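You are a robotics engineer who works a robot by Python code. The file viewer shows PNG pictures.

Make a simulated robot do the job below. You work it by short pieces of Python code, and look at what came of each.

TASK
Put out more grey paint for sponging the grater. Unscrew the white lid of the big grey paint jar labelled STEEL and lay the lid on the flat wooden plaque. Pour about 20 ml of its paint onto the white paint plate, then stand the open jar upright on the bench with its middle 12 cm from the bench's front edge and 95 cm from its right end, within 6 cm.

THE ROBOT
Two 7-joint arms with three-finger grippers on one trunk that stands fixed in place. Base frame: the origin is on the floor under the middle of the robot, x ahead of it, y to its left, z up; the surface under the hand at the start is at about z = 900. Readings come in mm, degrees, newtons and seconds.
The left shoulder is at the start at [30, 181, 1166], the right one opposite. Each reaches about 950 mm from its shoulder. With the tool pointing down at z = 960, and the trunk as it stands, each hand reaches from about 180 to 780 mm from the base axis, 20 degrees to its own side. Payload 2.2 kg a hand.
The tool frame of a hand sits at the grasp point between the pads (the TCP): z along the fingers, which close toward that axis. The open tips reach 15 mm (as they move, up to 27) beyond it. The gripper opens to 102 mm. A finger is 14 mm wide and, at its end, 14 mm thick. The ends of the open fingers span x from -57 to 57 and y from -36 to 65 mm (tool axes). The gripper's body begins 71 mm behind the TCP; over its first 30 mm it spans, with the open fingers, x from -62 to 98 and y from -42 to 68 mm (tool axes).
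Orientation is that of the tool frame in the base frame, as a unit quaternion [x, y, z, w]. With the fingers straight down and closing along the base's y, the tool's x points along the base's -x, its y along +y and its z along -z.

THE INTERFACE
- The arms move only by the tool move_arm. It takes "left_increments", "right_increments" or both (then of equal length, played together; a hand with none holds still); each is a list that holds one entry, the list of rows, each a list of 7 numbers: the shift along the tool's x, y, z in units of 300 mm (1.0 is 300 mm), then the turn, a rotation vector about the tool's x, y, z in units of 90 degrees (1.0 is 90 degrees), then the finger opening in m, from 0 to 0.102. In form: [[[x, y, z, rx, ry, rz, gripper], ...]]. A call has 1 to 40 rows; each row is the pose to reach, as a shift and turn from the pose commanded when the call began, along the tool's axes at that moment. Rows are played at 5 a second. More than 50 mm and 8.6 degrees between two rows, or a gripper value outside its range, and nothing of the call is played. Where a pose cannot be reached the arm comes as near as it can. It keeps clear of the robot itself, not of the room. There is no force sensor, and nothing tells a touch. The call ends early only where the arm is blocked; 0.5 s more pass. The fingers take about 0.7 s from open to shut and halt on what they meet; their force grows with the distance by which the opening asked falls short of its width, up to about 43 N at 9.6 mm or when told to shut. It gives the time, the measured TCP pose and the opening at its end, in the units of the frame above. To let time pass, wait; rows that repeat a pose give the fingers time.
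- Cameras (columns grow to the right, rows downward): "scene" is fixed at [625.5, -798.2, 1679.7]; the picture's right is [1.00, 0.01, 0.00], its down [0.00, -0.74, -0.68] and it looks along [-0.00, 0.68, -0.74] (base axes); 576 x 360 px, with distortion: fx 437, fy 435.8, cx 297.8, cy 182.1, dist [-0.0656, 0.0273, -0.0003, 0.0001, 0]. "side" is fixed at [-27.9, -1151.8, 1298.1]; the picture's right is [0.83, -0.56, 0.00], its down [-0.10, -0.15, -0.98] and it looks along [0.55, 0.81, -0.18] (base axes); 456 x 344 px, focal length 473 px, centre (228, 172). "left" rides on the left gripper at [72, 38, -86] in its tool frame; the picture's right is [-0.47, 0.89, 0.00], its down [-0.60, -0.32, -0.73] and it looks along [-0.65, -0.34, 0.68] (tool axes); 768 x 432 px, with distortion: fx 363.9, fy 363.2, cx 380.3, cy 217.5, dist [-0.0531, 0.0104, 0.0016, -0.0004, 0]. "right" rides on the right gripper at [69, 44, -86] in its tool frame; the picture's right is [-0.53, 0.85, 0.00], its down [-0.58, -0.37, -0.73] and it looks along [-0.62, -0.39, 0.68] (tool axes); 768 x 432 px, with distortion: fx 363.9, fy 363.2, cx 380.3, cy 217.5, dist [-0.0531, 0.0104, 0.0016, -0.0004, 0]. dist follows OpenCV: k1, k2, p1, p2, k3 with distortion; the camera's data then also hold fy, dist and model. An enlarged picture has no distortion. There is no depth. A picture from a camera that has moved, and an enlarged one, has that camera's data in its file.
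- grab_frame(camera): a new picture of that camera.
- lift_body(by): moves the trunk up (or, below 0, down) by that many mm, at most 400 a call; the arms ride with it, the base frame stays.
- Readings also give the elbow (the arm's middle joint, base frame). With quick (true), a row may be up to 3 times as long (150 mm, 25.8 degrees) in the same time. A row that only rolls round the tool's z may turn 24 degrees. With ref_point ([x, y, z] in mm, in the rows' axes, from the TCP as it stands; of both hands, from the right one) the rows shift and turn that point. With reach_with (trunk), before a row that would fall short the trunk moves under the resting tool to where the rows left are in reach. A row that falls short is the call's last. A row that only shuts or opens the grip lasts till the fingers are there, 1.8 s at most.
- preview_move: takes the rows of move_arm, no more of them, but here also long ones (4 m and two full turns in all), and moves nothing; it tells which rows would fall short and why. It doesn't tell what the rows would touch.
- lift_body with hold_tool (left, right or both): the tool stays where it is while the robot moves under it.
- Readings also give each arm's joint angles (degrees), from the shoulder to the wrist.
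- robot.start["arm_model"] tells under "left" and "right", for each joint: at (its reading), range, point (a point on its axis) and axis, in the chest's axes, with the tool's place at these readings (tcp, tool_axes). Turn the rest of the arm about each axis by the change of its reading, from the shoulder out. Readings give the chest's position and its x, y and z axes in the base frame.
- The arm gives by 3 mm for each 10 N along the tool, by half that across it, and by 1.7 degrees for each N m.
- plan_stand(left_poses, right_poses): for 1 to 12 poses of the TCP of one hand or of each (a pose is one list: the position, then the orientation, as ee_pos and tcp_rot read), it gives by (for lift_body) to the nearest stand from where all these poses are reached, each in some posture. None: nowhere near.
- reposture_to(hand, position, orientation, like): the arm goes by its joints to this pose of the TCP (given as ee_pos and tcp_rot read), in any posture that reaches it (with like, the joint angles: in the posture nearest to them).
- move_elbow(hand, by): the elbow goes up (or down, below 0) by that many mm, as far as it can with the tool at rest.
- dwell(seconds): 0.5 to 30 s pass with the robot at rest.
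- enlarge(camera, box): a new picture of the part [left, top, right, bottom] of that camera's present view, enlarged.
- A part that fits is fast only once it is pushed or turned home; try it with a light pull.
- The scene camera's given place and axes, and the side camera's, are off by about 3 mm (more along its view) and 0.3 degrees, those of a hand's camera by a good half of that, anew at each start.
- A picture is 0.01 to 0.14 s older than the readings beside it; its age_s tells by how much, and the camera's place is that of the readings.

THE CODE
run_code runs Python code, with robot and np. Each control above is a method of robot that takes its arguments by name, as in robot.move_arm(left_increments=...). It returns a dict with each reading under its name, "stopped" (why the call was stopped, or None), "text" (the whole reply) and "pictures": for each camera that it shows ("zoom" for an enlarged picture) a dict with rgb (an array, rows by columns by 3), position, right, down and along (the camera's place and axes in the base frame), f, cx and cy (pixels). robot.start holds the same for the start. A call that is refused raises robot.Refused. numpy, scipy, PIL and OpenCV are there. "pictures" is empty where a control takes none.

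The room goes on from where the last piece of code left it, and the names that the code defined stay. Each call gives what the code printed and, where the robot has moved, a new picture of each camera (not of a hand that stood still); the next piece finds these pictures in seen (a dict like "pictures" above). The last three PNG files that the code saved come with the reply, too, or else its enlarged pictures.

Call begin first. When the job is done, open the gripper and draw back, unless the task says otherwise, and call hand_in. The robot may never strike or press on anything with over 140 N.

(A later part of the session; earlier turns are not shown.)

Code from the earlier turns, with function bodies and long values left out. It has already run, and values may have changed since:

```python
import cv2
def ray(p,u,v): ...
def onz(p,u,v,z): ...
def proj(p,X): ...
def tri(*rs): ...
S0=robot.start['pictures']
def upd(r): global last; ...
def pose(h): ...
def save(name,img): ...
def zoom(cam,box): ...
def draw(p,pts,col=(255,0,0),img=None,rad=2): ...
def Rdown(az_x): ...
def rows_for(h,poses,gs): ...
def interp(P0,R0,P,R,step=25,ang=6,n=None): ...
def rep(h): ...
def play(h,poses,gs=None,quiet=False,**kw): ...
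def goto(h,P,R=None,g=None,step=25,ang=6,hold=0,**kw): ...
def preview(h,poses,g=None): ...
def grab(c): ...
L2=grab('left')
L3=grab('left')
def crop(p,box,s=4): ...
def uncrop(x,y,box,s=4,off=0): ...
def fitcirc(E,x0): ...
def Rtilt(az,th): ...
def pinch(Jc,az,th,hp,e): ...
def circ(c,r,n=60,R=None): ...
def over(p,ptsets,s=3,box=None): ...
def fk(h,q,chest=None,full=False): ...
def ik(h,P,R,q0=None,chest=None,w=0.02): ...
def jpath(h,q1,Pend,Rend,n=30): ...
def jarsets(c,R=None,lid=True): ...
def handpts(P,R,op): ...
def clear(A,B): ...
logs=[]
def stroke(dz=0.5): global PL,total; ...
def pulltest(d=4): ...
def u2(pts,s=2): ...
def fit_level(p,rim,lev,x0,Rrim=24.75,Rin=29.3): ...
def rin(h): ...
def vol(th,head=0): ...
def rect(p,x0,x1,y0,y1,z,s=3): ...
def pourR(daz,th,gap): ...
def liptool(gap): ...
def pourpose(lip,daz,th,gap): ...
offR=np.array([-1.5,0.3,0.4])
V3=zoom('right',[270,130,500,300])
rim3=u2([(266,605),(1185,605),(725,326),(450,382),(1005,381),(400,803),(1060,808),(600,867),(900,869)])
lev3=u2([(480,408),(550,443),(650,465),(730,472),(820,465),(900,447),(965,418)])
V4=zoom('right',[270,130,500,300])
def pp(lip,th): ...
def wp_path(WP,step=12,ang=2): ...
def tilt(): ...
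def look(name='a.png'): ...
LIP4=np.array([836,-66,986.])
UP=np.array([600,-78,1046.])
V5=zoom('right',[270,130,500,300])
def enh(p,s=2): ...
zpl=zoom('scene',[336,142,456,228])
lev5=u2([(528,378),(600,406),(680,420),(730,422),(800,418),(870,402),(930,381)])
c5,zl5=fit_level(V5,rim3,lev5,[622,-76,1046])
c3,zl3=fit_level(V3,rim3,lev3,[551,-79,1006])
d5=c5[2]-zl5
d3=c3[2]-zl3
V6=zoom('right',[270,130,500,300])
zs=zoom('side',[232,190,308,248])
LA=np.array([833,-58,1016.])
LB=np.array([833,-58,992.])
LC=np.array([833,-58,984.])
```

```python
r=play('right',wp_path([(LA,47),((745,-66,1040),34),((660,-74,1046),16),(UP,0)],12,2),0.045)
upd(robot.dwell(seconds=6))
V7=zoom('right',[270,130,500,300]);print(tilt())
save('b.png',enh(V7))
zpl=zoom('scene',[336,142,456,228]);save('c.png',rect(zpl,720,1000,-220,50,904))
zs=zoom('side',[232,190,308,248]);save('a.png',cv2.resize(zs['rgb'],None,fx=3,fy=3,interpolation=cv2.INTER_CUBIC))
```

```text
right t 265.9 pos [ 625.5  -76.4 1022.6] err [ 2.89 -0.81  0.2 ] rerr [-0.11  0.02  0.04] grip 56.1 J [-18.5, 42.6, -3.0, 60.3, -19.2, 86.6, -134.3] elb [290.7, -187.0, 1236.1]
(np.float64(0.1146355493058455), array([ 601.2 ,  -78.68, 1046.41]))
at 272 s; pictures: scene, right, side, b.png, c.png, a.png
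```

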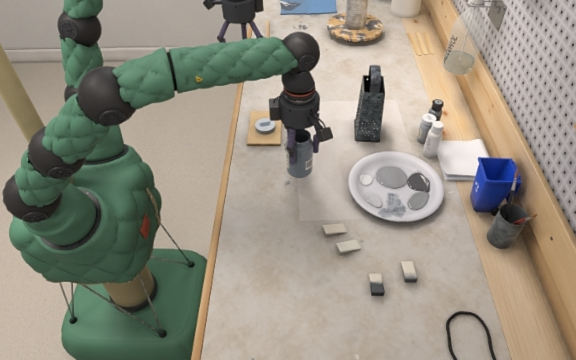

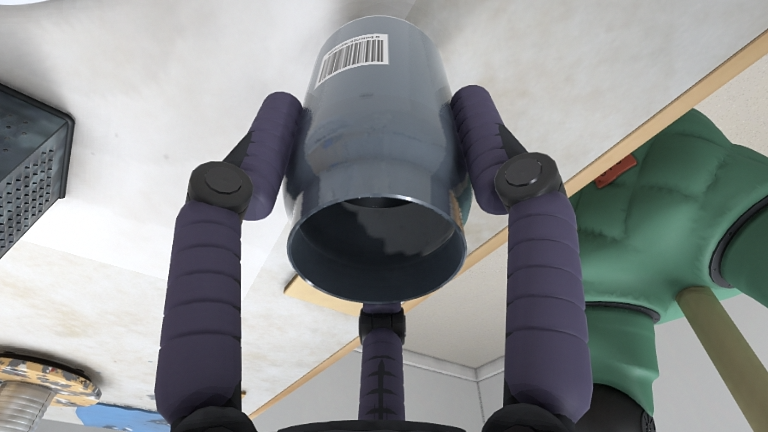

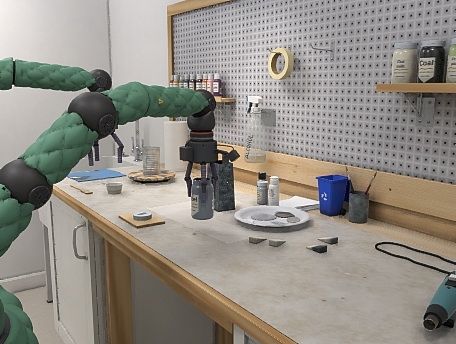

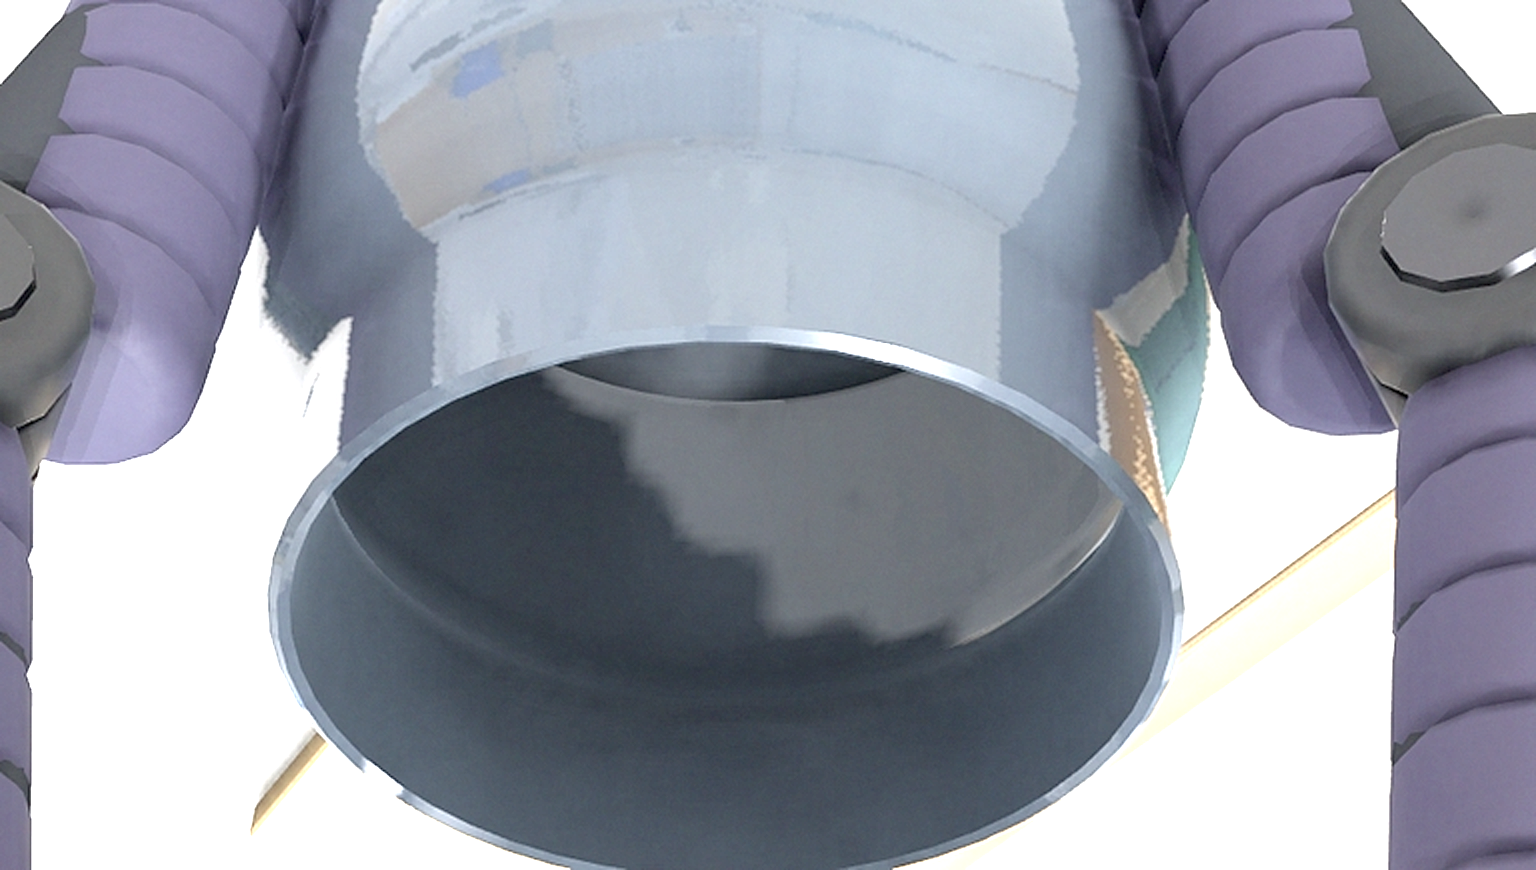

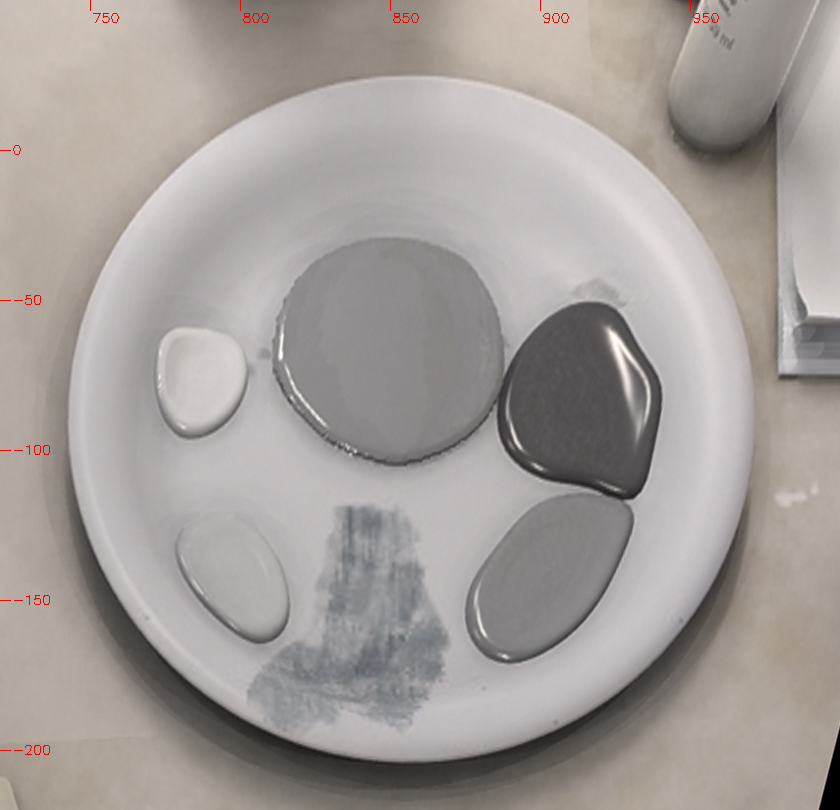

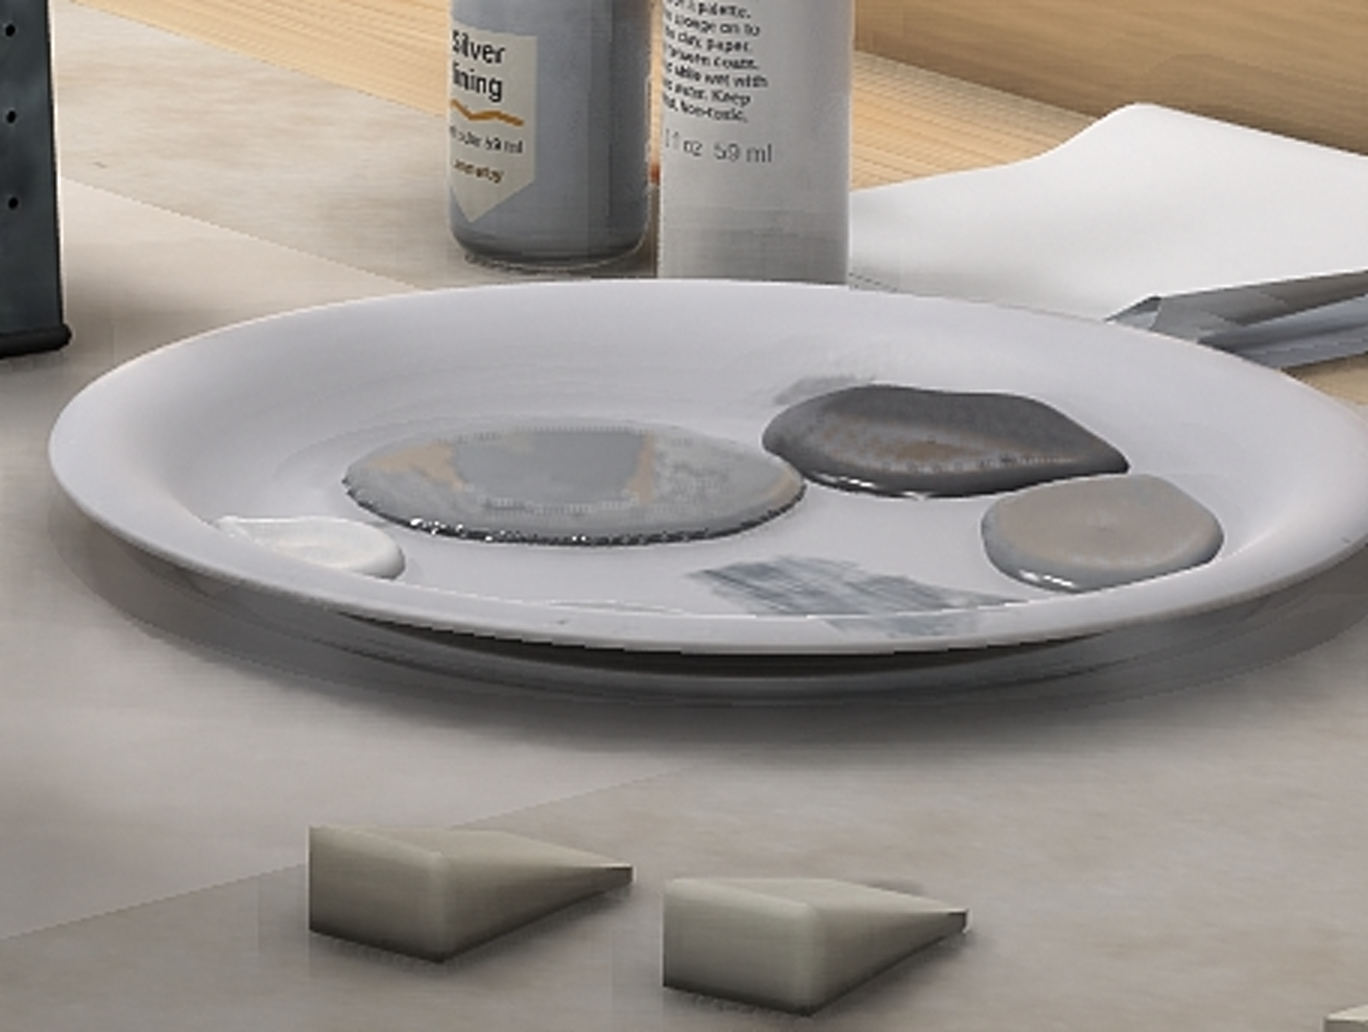

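```python
lev7=u2([(556,367),(620,389),(680,398),(735,401),(800,397),(860,383),(905,367)])
c7,zl7=fit_level(V7,rim3,lev7,[622,-76,1046])
d7=c7[2]-zl7;print('drop',d7-d3,'ml',(d7-d3)*np.pi*29.3**2/1000)
# bench's right-front corner and front edge again, from the left-hand views
print('corner L2',onz(L2,515,396,900),' Lp1 edge',onz(L3,160,250,900),onz(L3,740,10,900))
GO=np.array([552,-91,0.])
r=goto('right',GO+[0,0,1010]+offR,Rdown(335),0.045,step=10)
r=goto('right',GO+[0,0,987]+offR,Rdown(335),0.045,step=6,hold=1)
zs=zoom('side',[141,188,217,246]);save('a.png',cv2.resize(zs['rgb'],None,fx=2,fy=2,interpolation=cv2.INTER_CUBIC))
```

```text
rim [ 625.75  -75.67 1048.06] [ 0.29 -0.24 -0.14 -0.03 -0.02  0.3   0.46 -0.87  0.2 ] depth 48.64364925953157 [ 0.09  0.25  0.06  0.04  0.06 -0.18 -0.34] free 46.51698262210016 27.24751528304815
drop 8.095793325430009 ml 21.8345640949883
corner L2 [ 446.25 -962.22  900.  ]  Lp1 edge [440.94 279.3  900.  ] [ 438.1 -304.1  900. ]
right t 274.1 pos [ 552.7  -92.2 1009.4] err [ 2.2 -1.5 -1. ] rerr [-0.14 -0.09  0.04] grip 56.1 J [-19.0, 26.9, 2.7, 80.5, -19.6, 77.2, -130.5] elb [230.1, -222.4, 1281.4]
right t 275.9 pos [551.3 -91.2 988. ] err [ 0.8 -0.5  0.6] rerr [-0.11  0.02  0.04] grip 56.1 J [-18.3, 26.7, 4.1, 82.4, -20.0, 74.0, -130.0] elb [231.7, -222.9, 1280.2]
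at 276 s; pictures: scene, right, side, a.png
```

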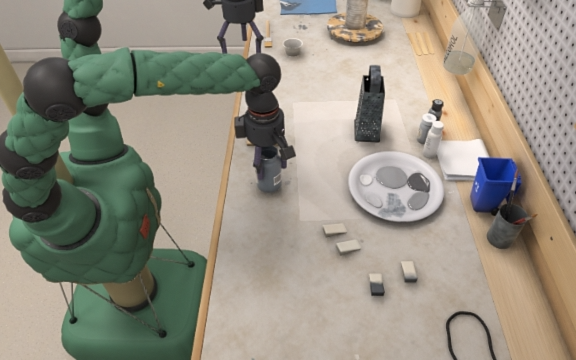

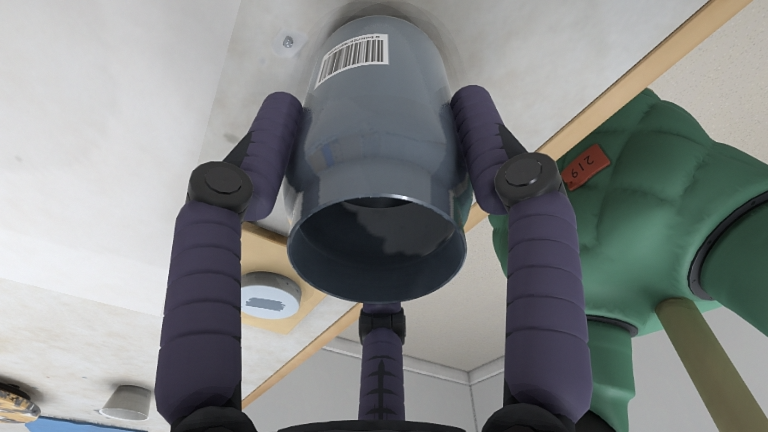

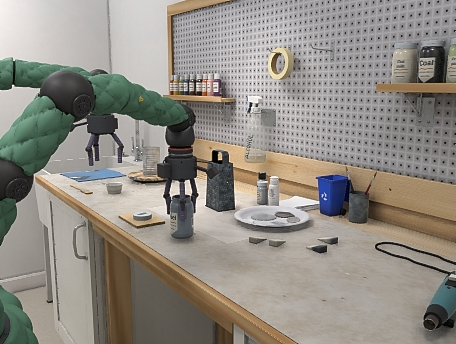

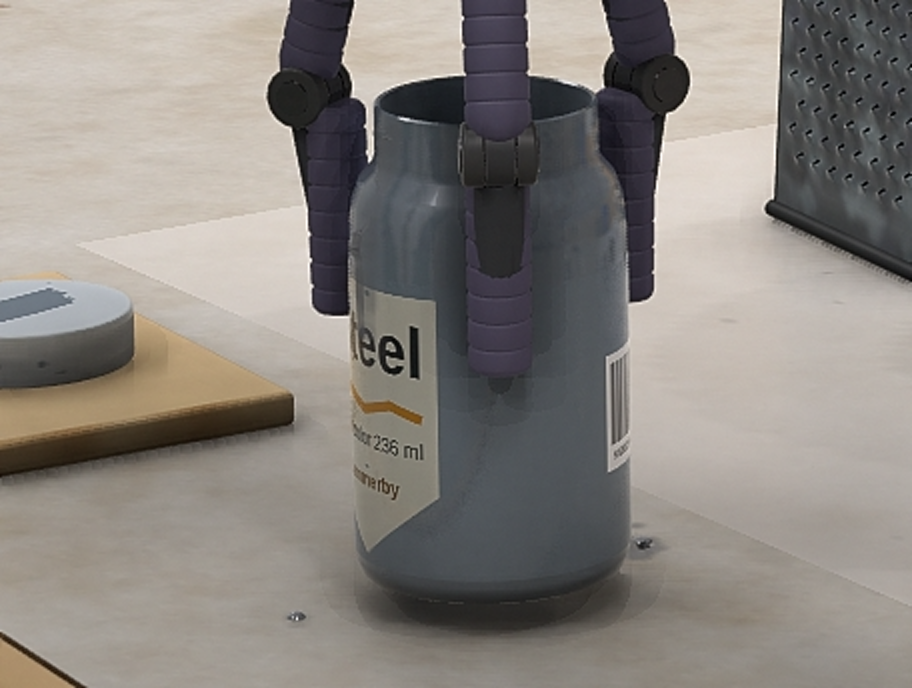

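```python
Pd=GO+[0,0,981.3]+offR
r=goto('right',Pd,Rdown(335),0.045,step=2,hold=2)
zs1=zoom('side',[141,188,217,246])
r=goto('right',Pd,None,0.060,hold=1)
r=goto('right',Pd,None,0.084,hold=1)
r=goto('right',Pd+[0,0,62],None,0.084,step=10,hold=1)
V8=zoom('right',[290,40,480,190])
save('a.png',cv2.resize(V8['rgb'],None,fx=2,fy=2,interpolation=cv2.INTER_CUBIC))
zs=zoom('side',[141,188,217,246]);save('b.png',np.hstack([zs1['rgb'],zs['rgb']]))
print('corner',onz(logs[0][1],122,413,900),onz(logs[-1][1],121,413,900))
```

```text
right t 279.5 pos [551.6 -92.3 982.6] err [ 1.1 -1.6  0.9] rerr [0.   0.   0.04] grip 56.1 J [-18.0, 26.9, 4.5, 82.7, -20.0, 73.2, -129.9] elb [233.3, -225.4, 1276.4]
right t 280.8 pos [553.9 -92.  980.5] err [ 3.4 -1.3 -1.2] rerr [-0.11  0.02  0.04] grip 57.7 J [-18.0, 26.8, 4.5, 82.8, -20.1, 73.2, -129.9] elb [234.3, -222.7, 1277.5]
right t 281.7 pos [552.5 -91.3 980.3] err [ 2.  -0.6 -1.4] rerr [-0.09  0.14  0.04] grip 82.2 J [-18.1, 26.9, 4.5, 82.7, -20.0, 73.3, -129.9] elb [233.0, -221.8, 1277.9]
right t 283.6 pos [ 552.3  -92.2 1042.9] err [ 1.8 -1.5 -0.8] rerr [-0.09  0.14  0.04] grip 82.2 J [-20.1, 27.5, 1.0, 76.6, -19.1, 82.3, -131.0] elb [225.9, -223.8, 1283.7]
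corner [  449.87 -1039.2    900.  ] [  448.94 -1035.95   900.  ]
at 284 s; pictures: scene, right, side, a.png, b.png
```

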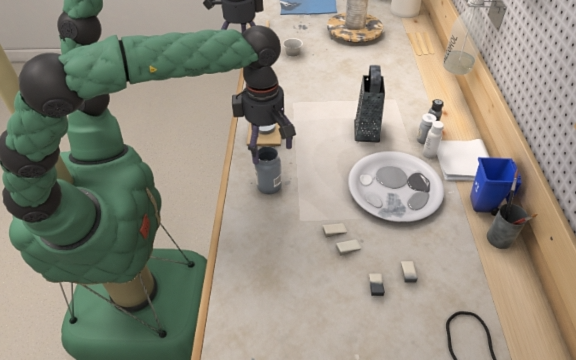

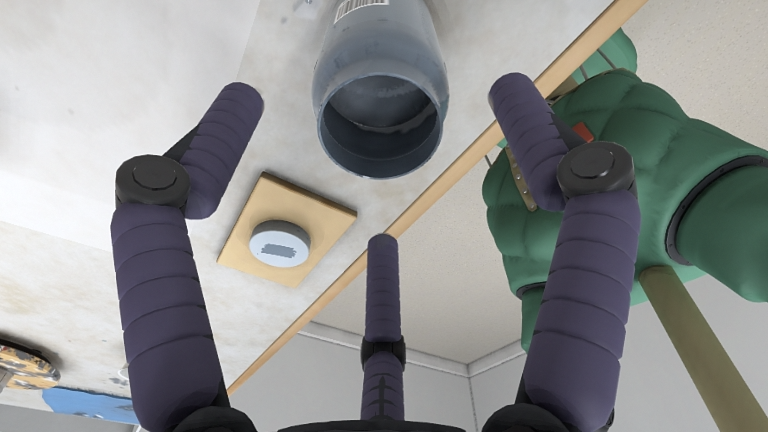

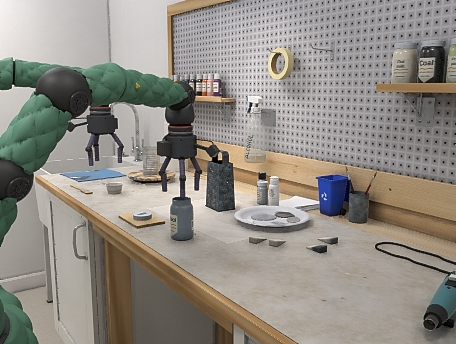

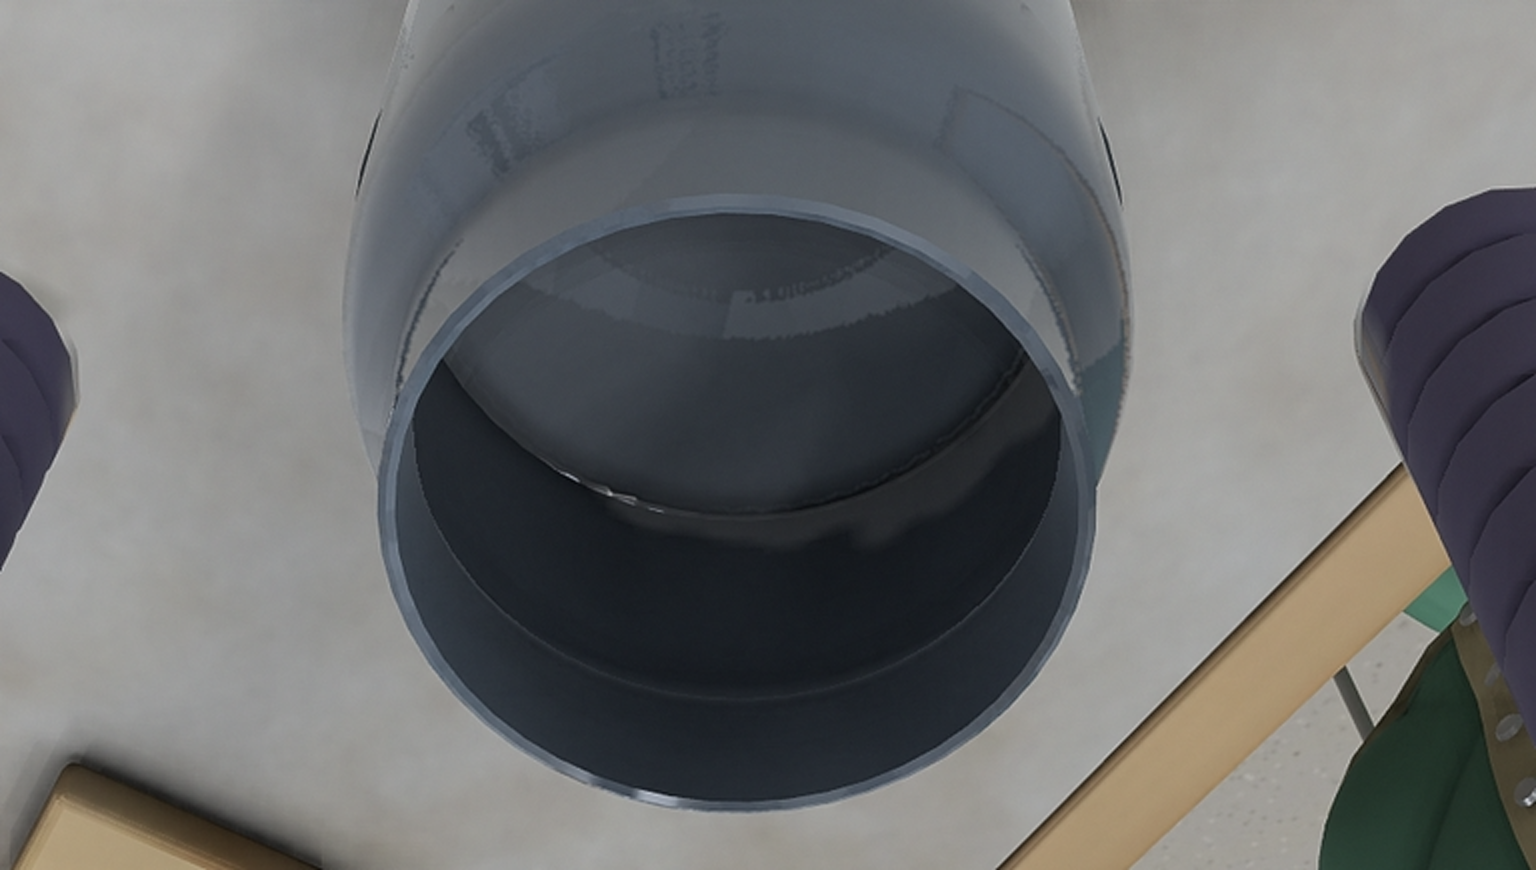

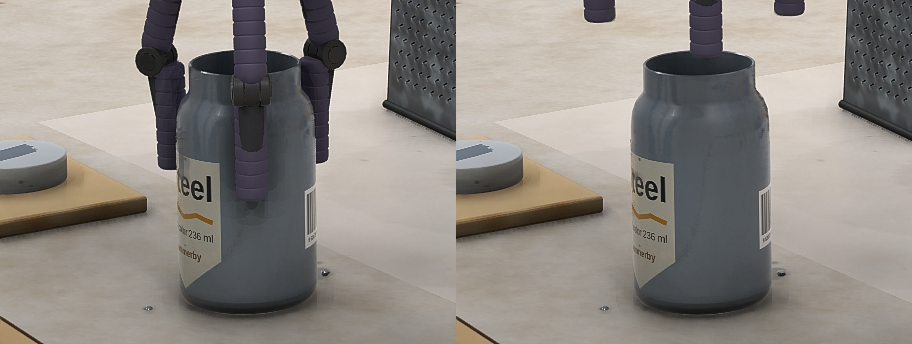

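```python
rim8=u2([(378,500),(1097,500),(738,193),(738,812),(503,277),(974,275),(472,716),(1003,712)])
lev8=u2([(445,362),(530,450),(620,495),(738,514),(850,494),(950,440),(1030,358)])
c8,zl8=fit_level(V8,rim8,lev8,[552,-91,1006])
print('ml out',(c8[2]-zl8-40.92)*np.pi*29.3**2/1000,'from front',c8[0]-434,'from right end',c8[1]+1039)
r=goto('right',[552,-92,1110],None,0.1,step=20)
r=goto('right',[470,-330,1130],None,0.1,step=30)
upd(robot.dwell(seconds=5))
F=grab('scene');Fs=grab('side')
save('a.png',np.hstack([cv2.resize(x['rgb'][:, 180:],None,fx=2,fy=2,interpolation=cv2.INTER_CUBIC) for x in (S0['scene'],F)]))
zf=zoom('scene',[230,95,460,235]);save('b.png',cv2.resize(zf['rgb'],None,fx=2.5,fy=2.5,interpolation=cv2.INTER_CUBIC))
zf=zoom('side',[110,150,330,270]);save('c.png',cv2.resize(zf['rgb'],None,fx=3,fy=3,interpolation=cv2.INTER_CUBIC))
```

```text
rim [ 552.69  -90.76 1006.89] [ 0.05  0.11  0.2  -0.19 -0.29 -0.08  0.21 -0.02] depth 48.90817190569294 [ 0.33  0.27  0.04 -0.1  -0.25 -0.25  0.14] free 50.250846599944 30.03433688717406
ml out 21.544306341018537 from front 118.6902538690523 from right end 948.2390817951061
right t 285.1 pos [ 554.5  -91.8 1110.4] err [2.5 0.2 0.4] rerr [-0.09  0.14  0.04] grip 97.9 J [-22.2, 30.5, -3.2, 67.0, -18.7, 93.3, -132.6] elb [229.0, -210.7, 1284.8]
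right t 287.5 pos [ 472.4 -330.5 1131.5] err [ 2.4 -0.5  1.5] rerr [ 0.02  0.11 -0.07] grip 97.9 J [0.6, 11.0, -4.0, 79.7, -20.0, 92.8, -156.7] elb [126.1, -306.9, 1309.5]
at 292 s; pictures: scene, right, side, a.png, b.png, c.png
```

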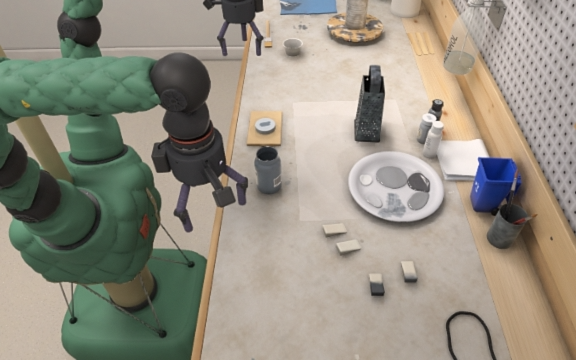

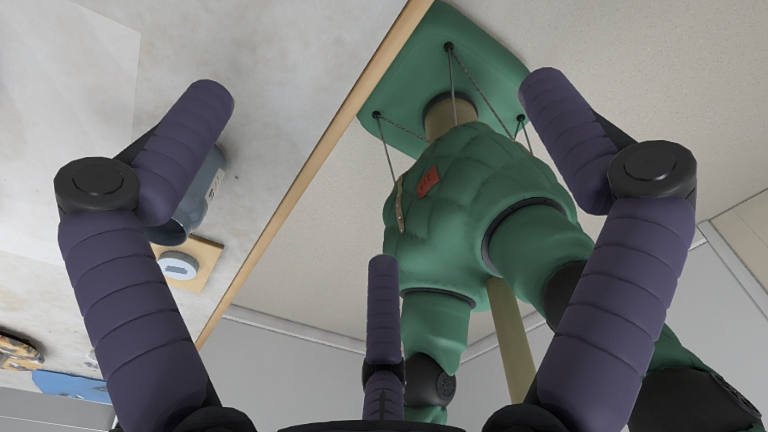

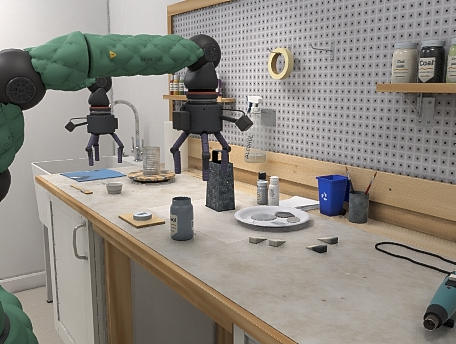

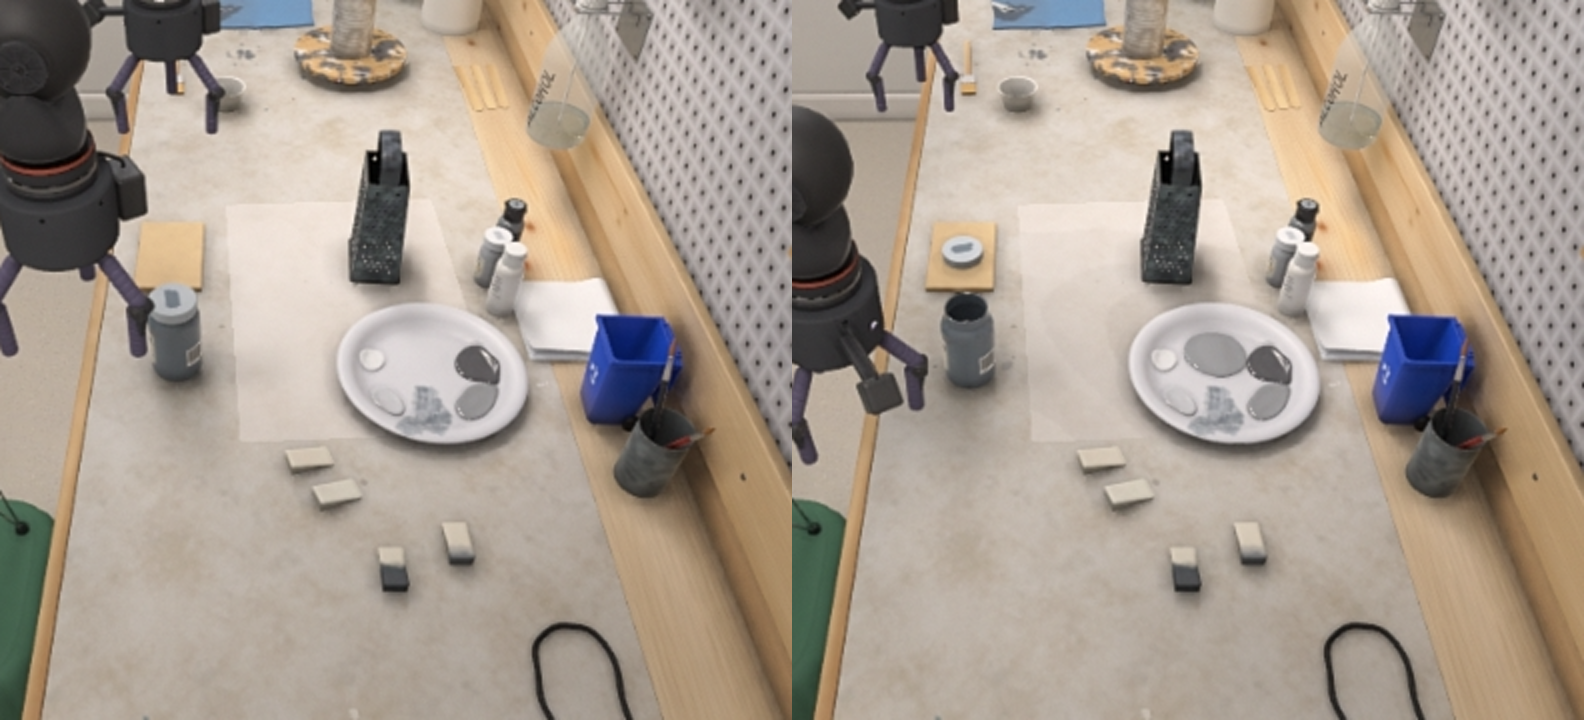

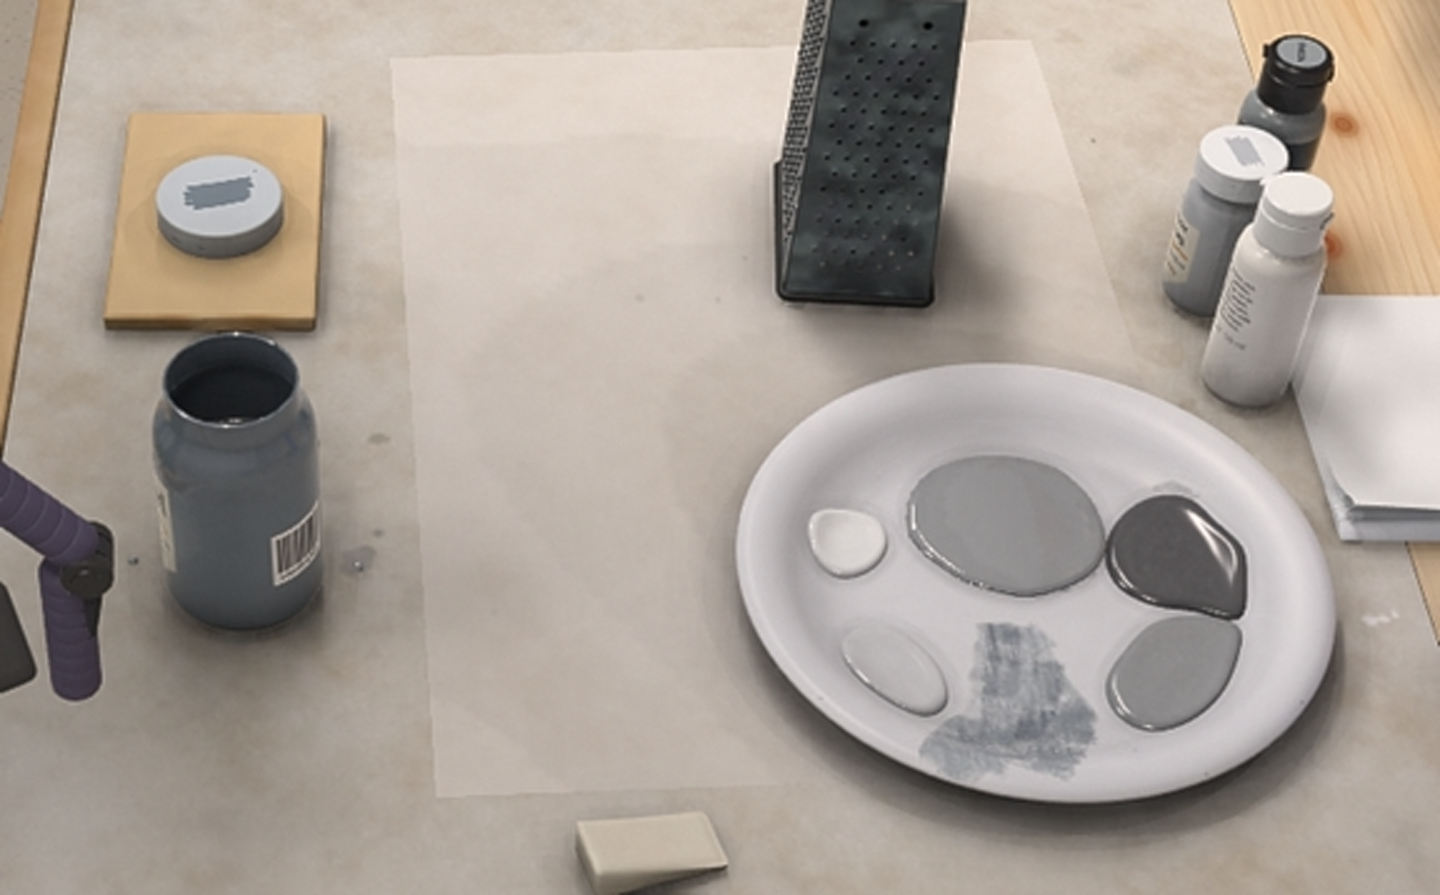

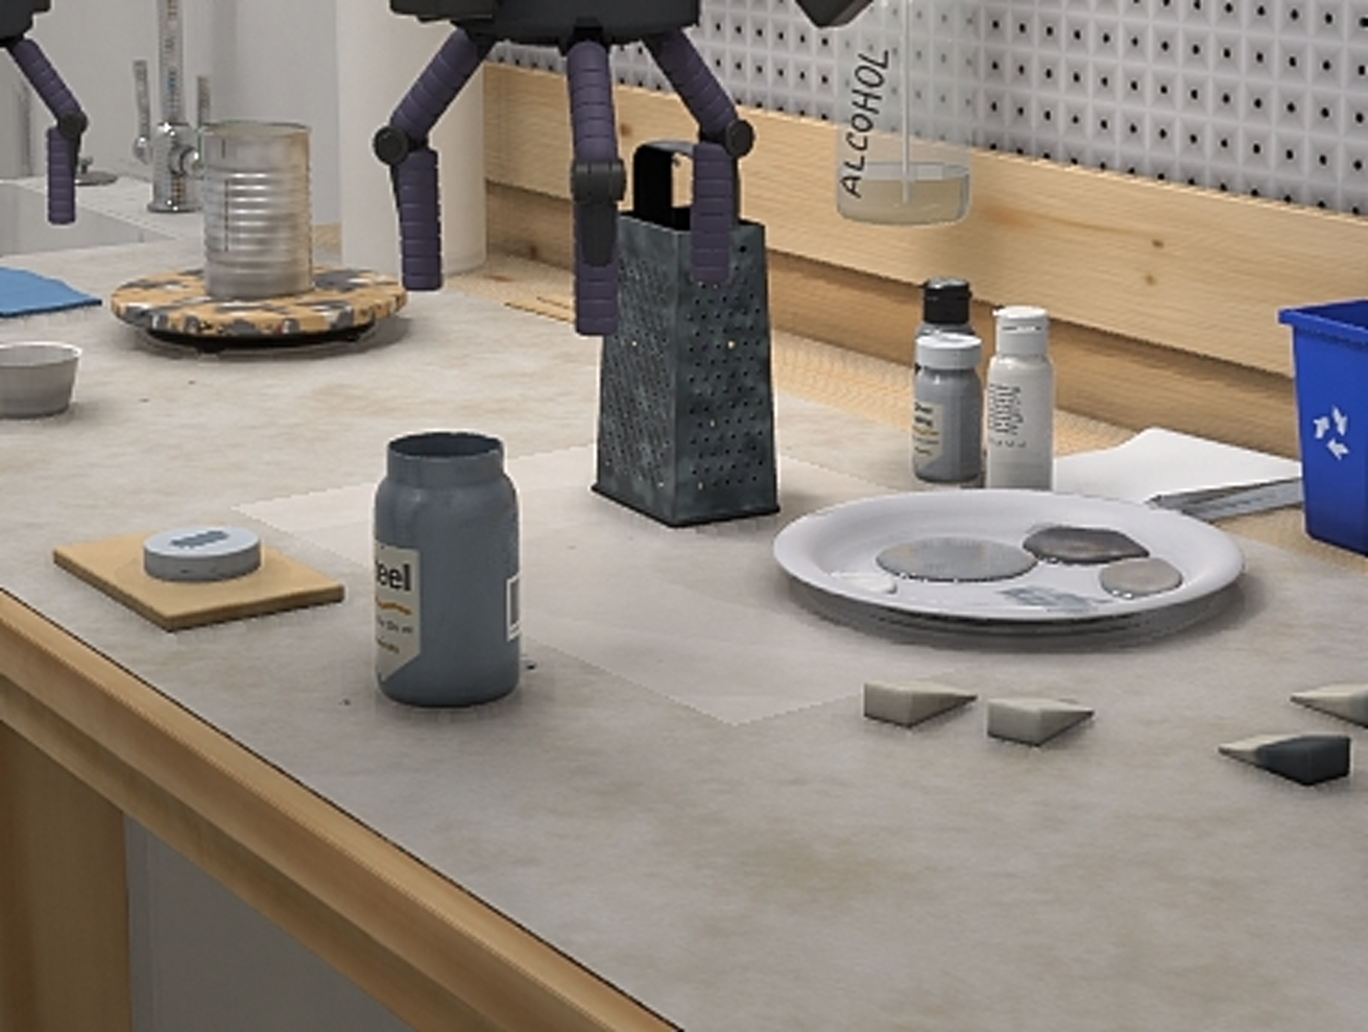

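Request:
hand_in()

```text
Handed in.
```

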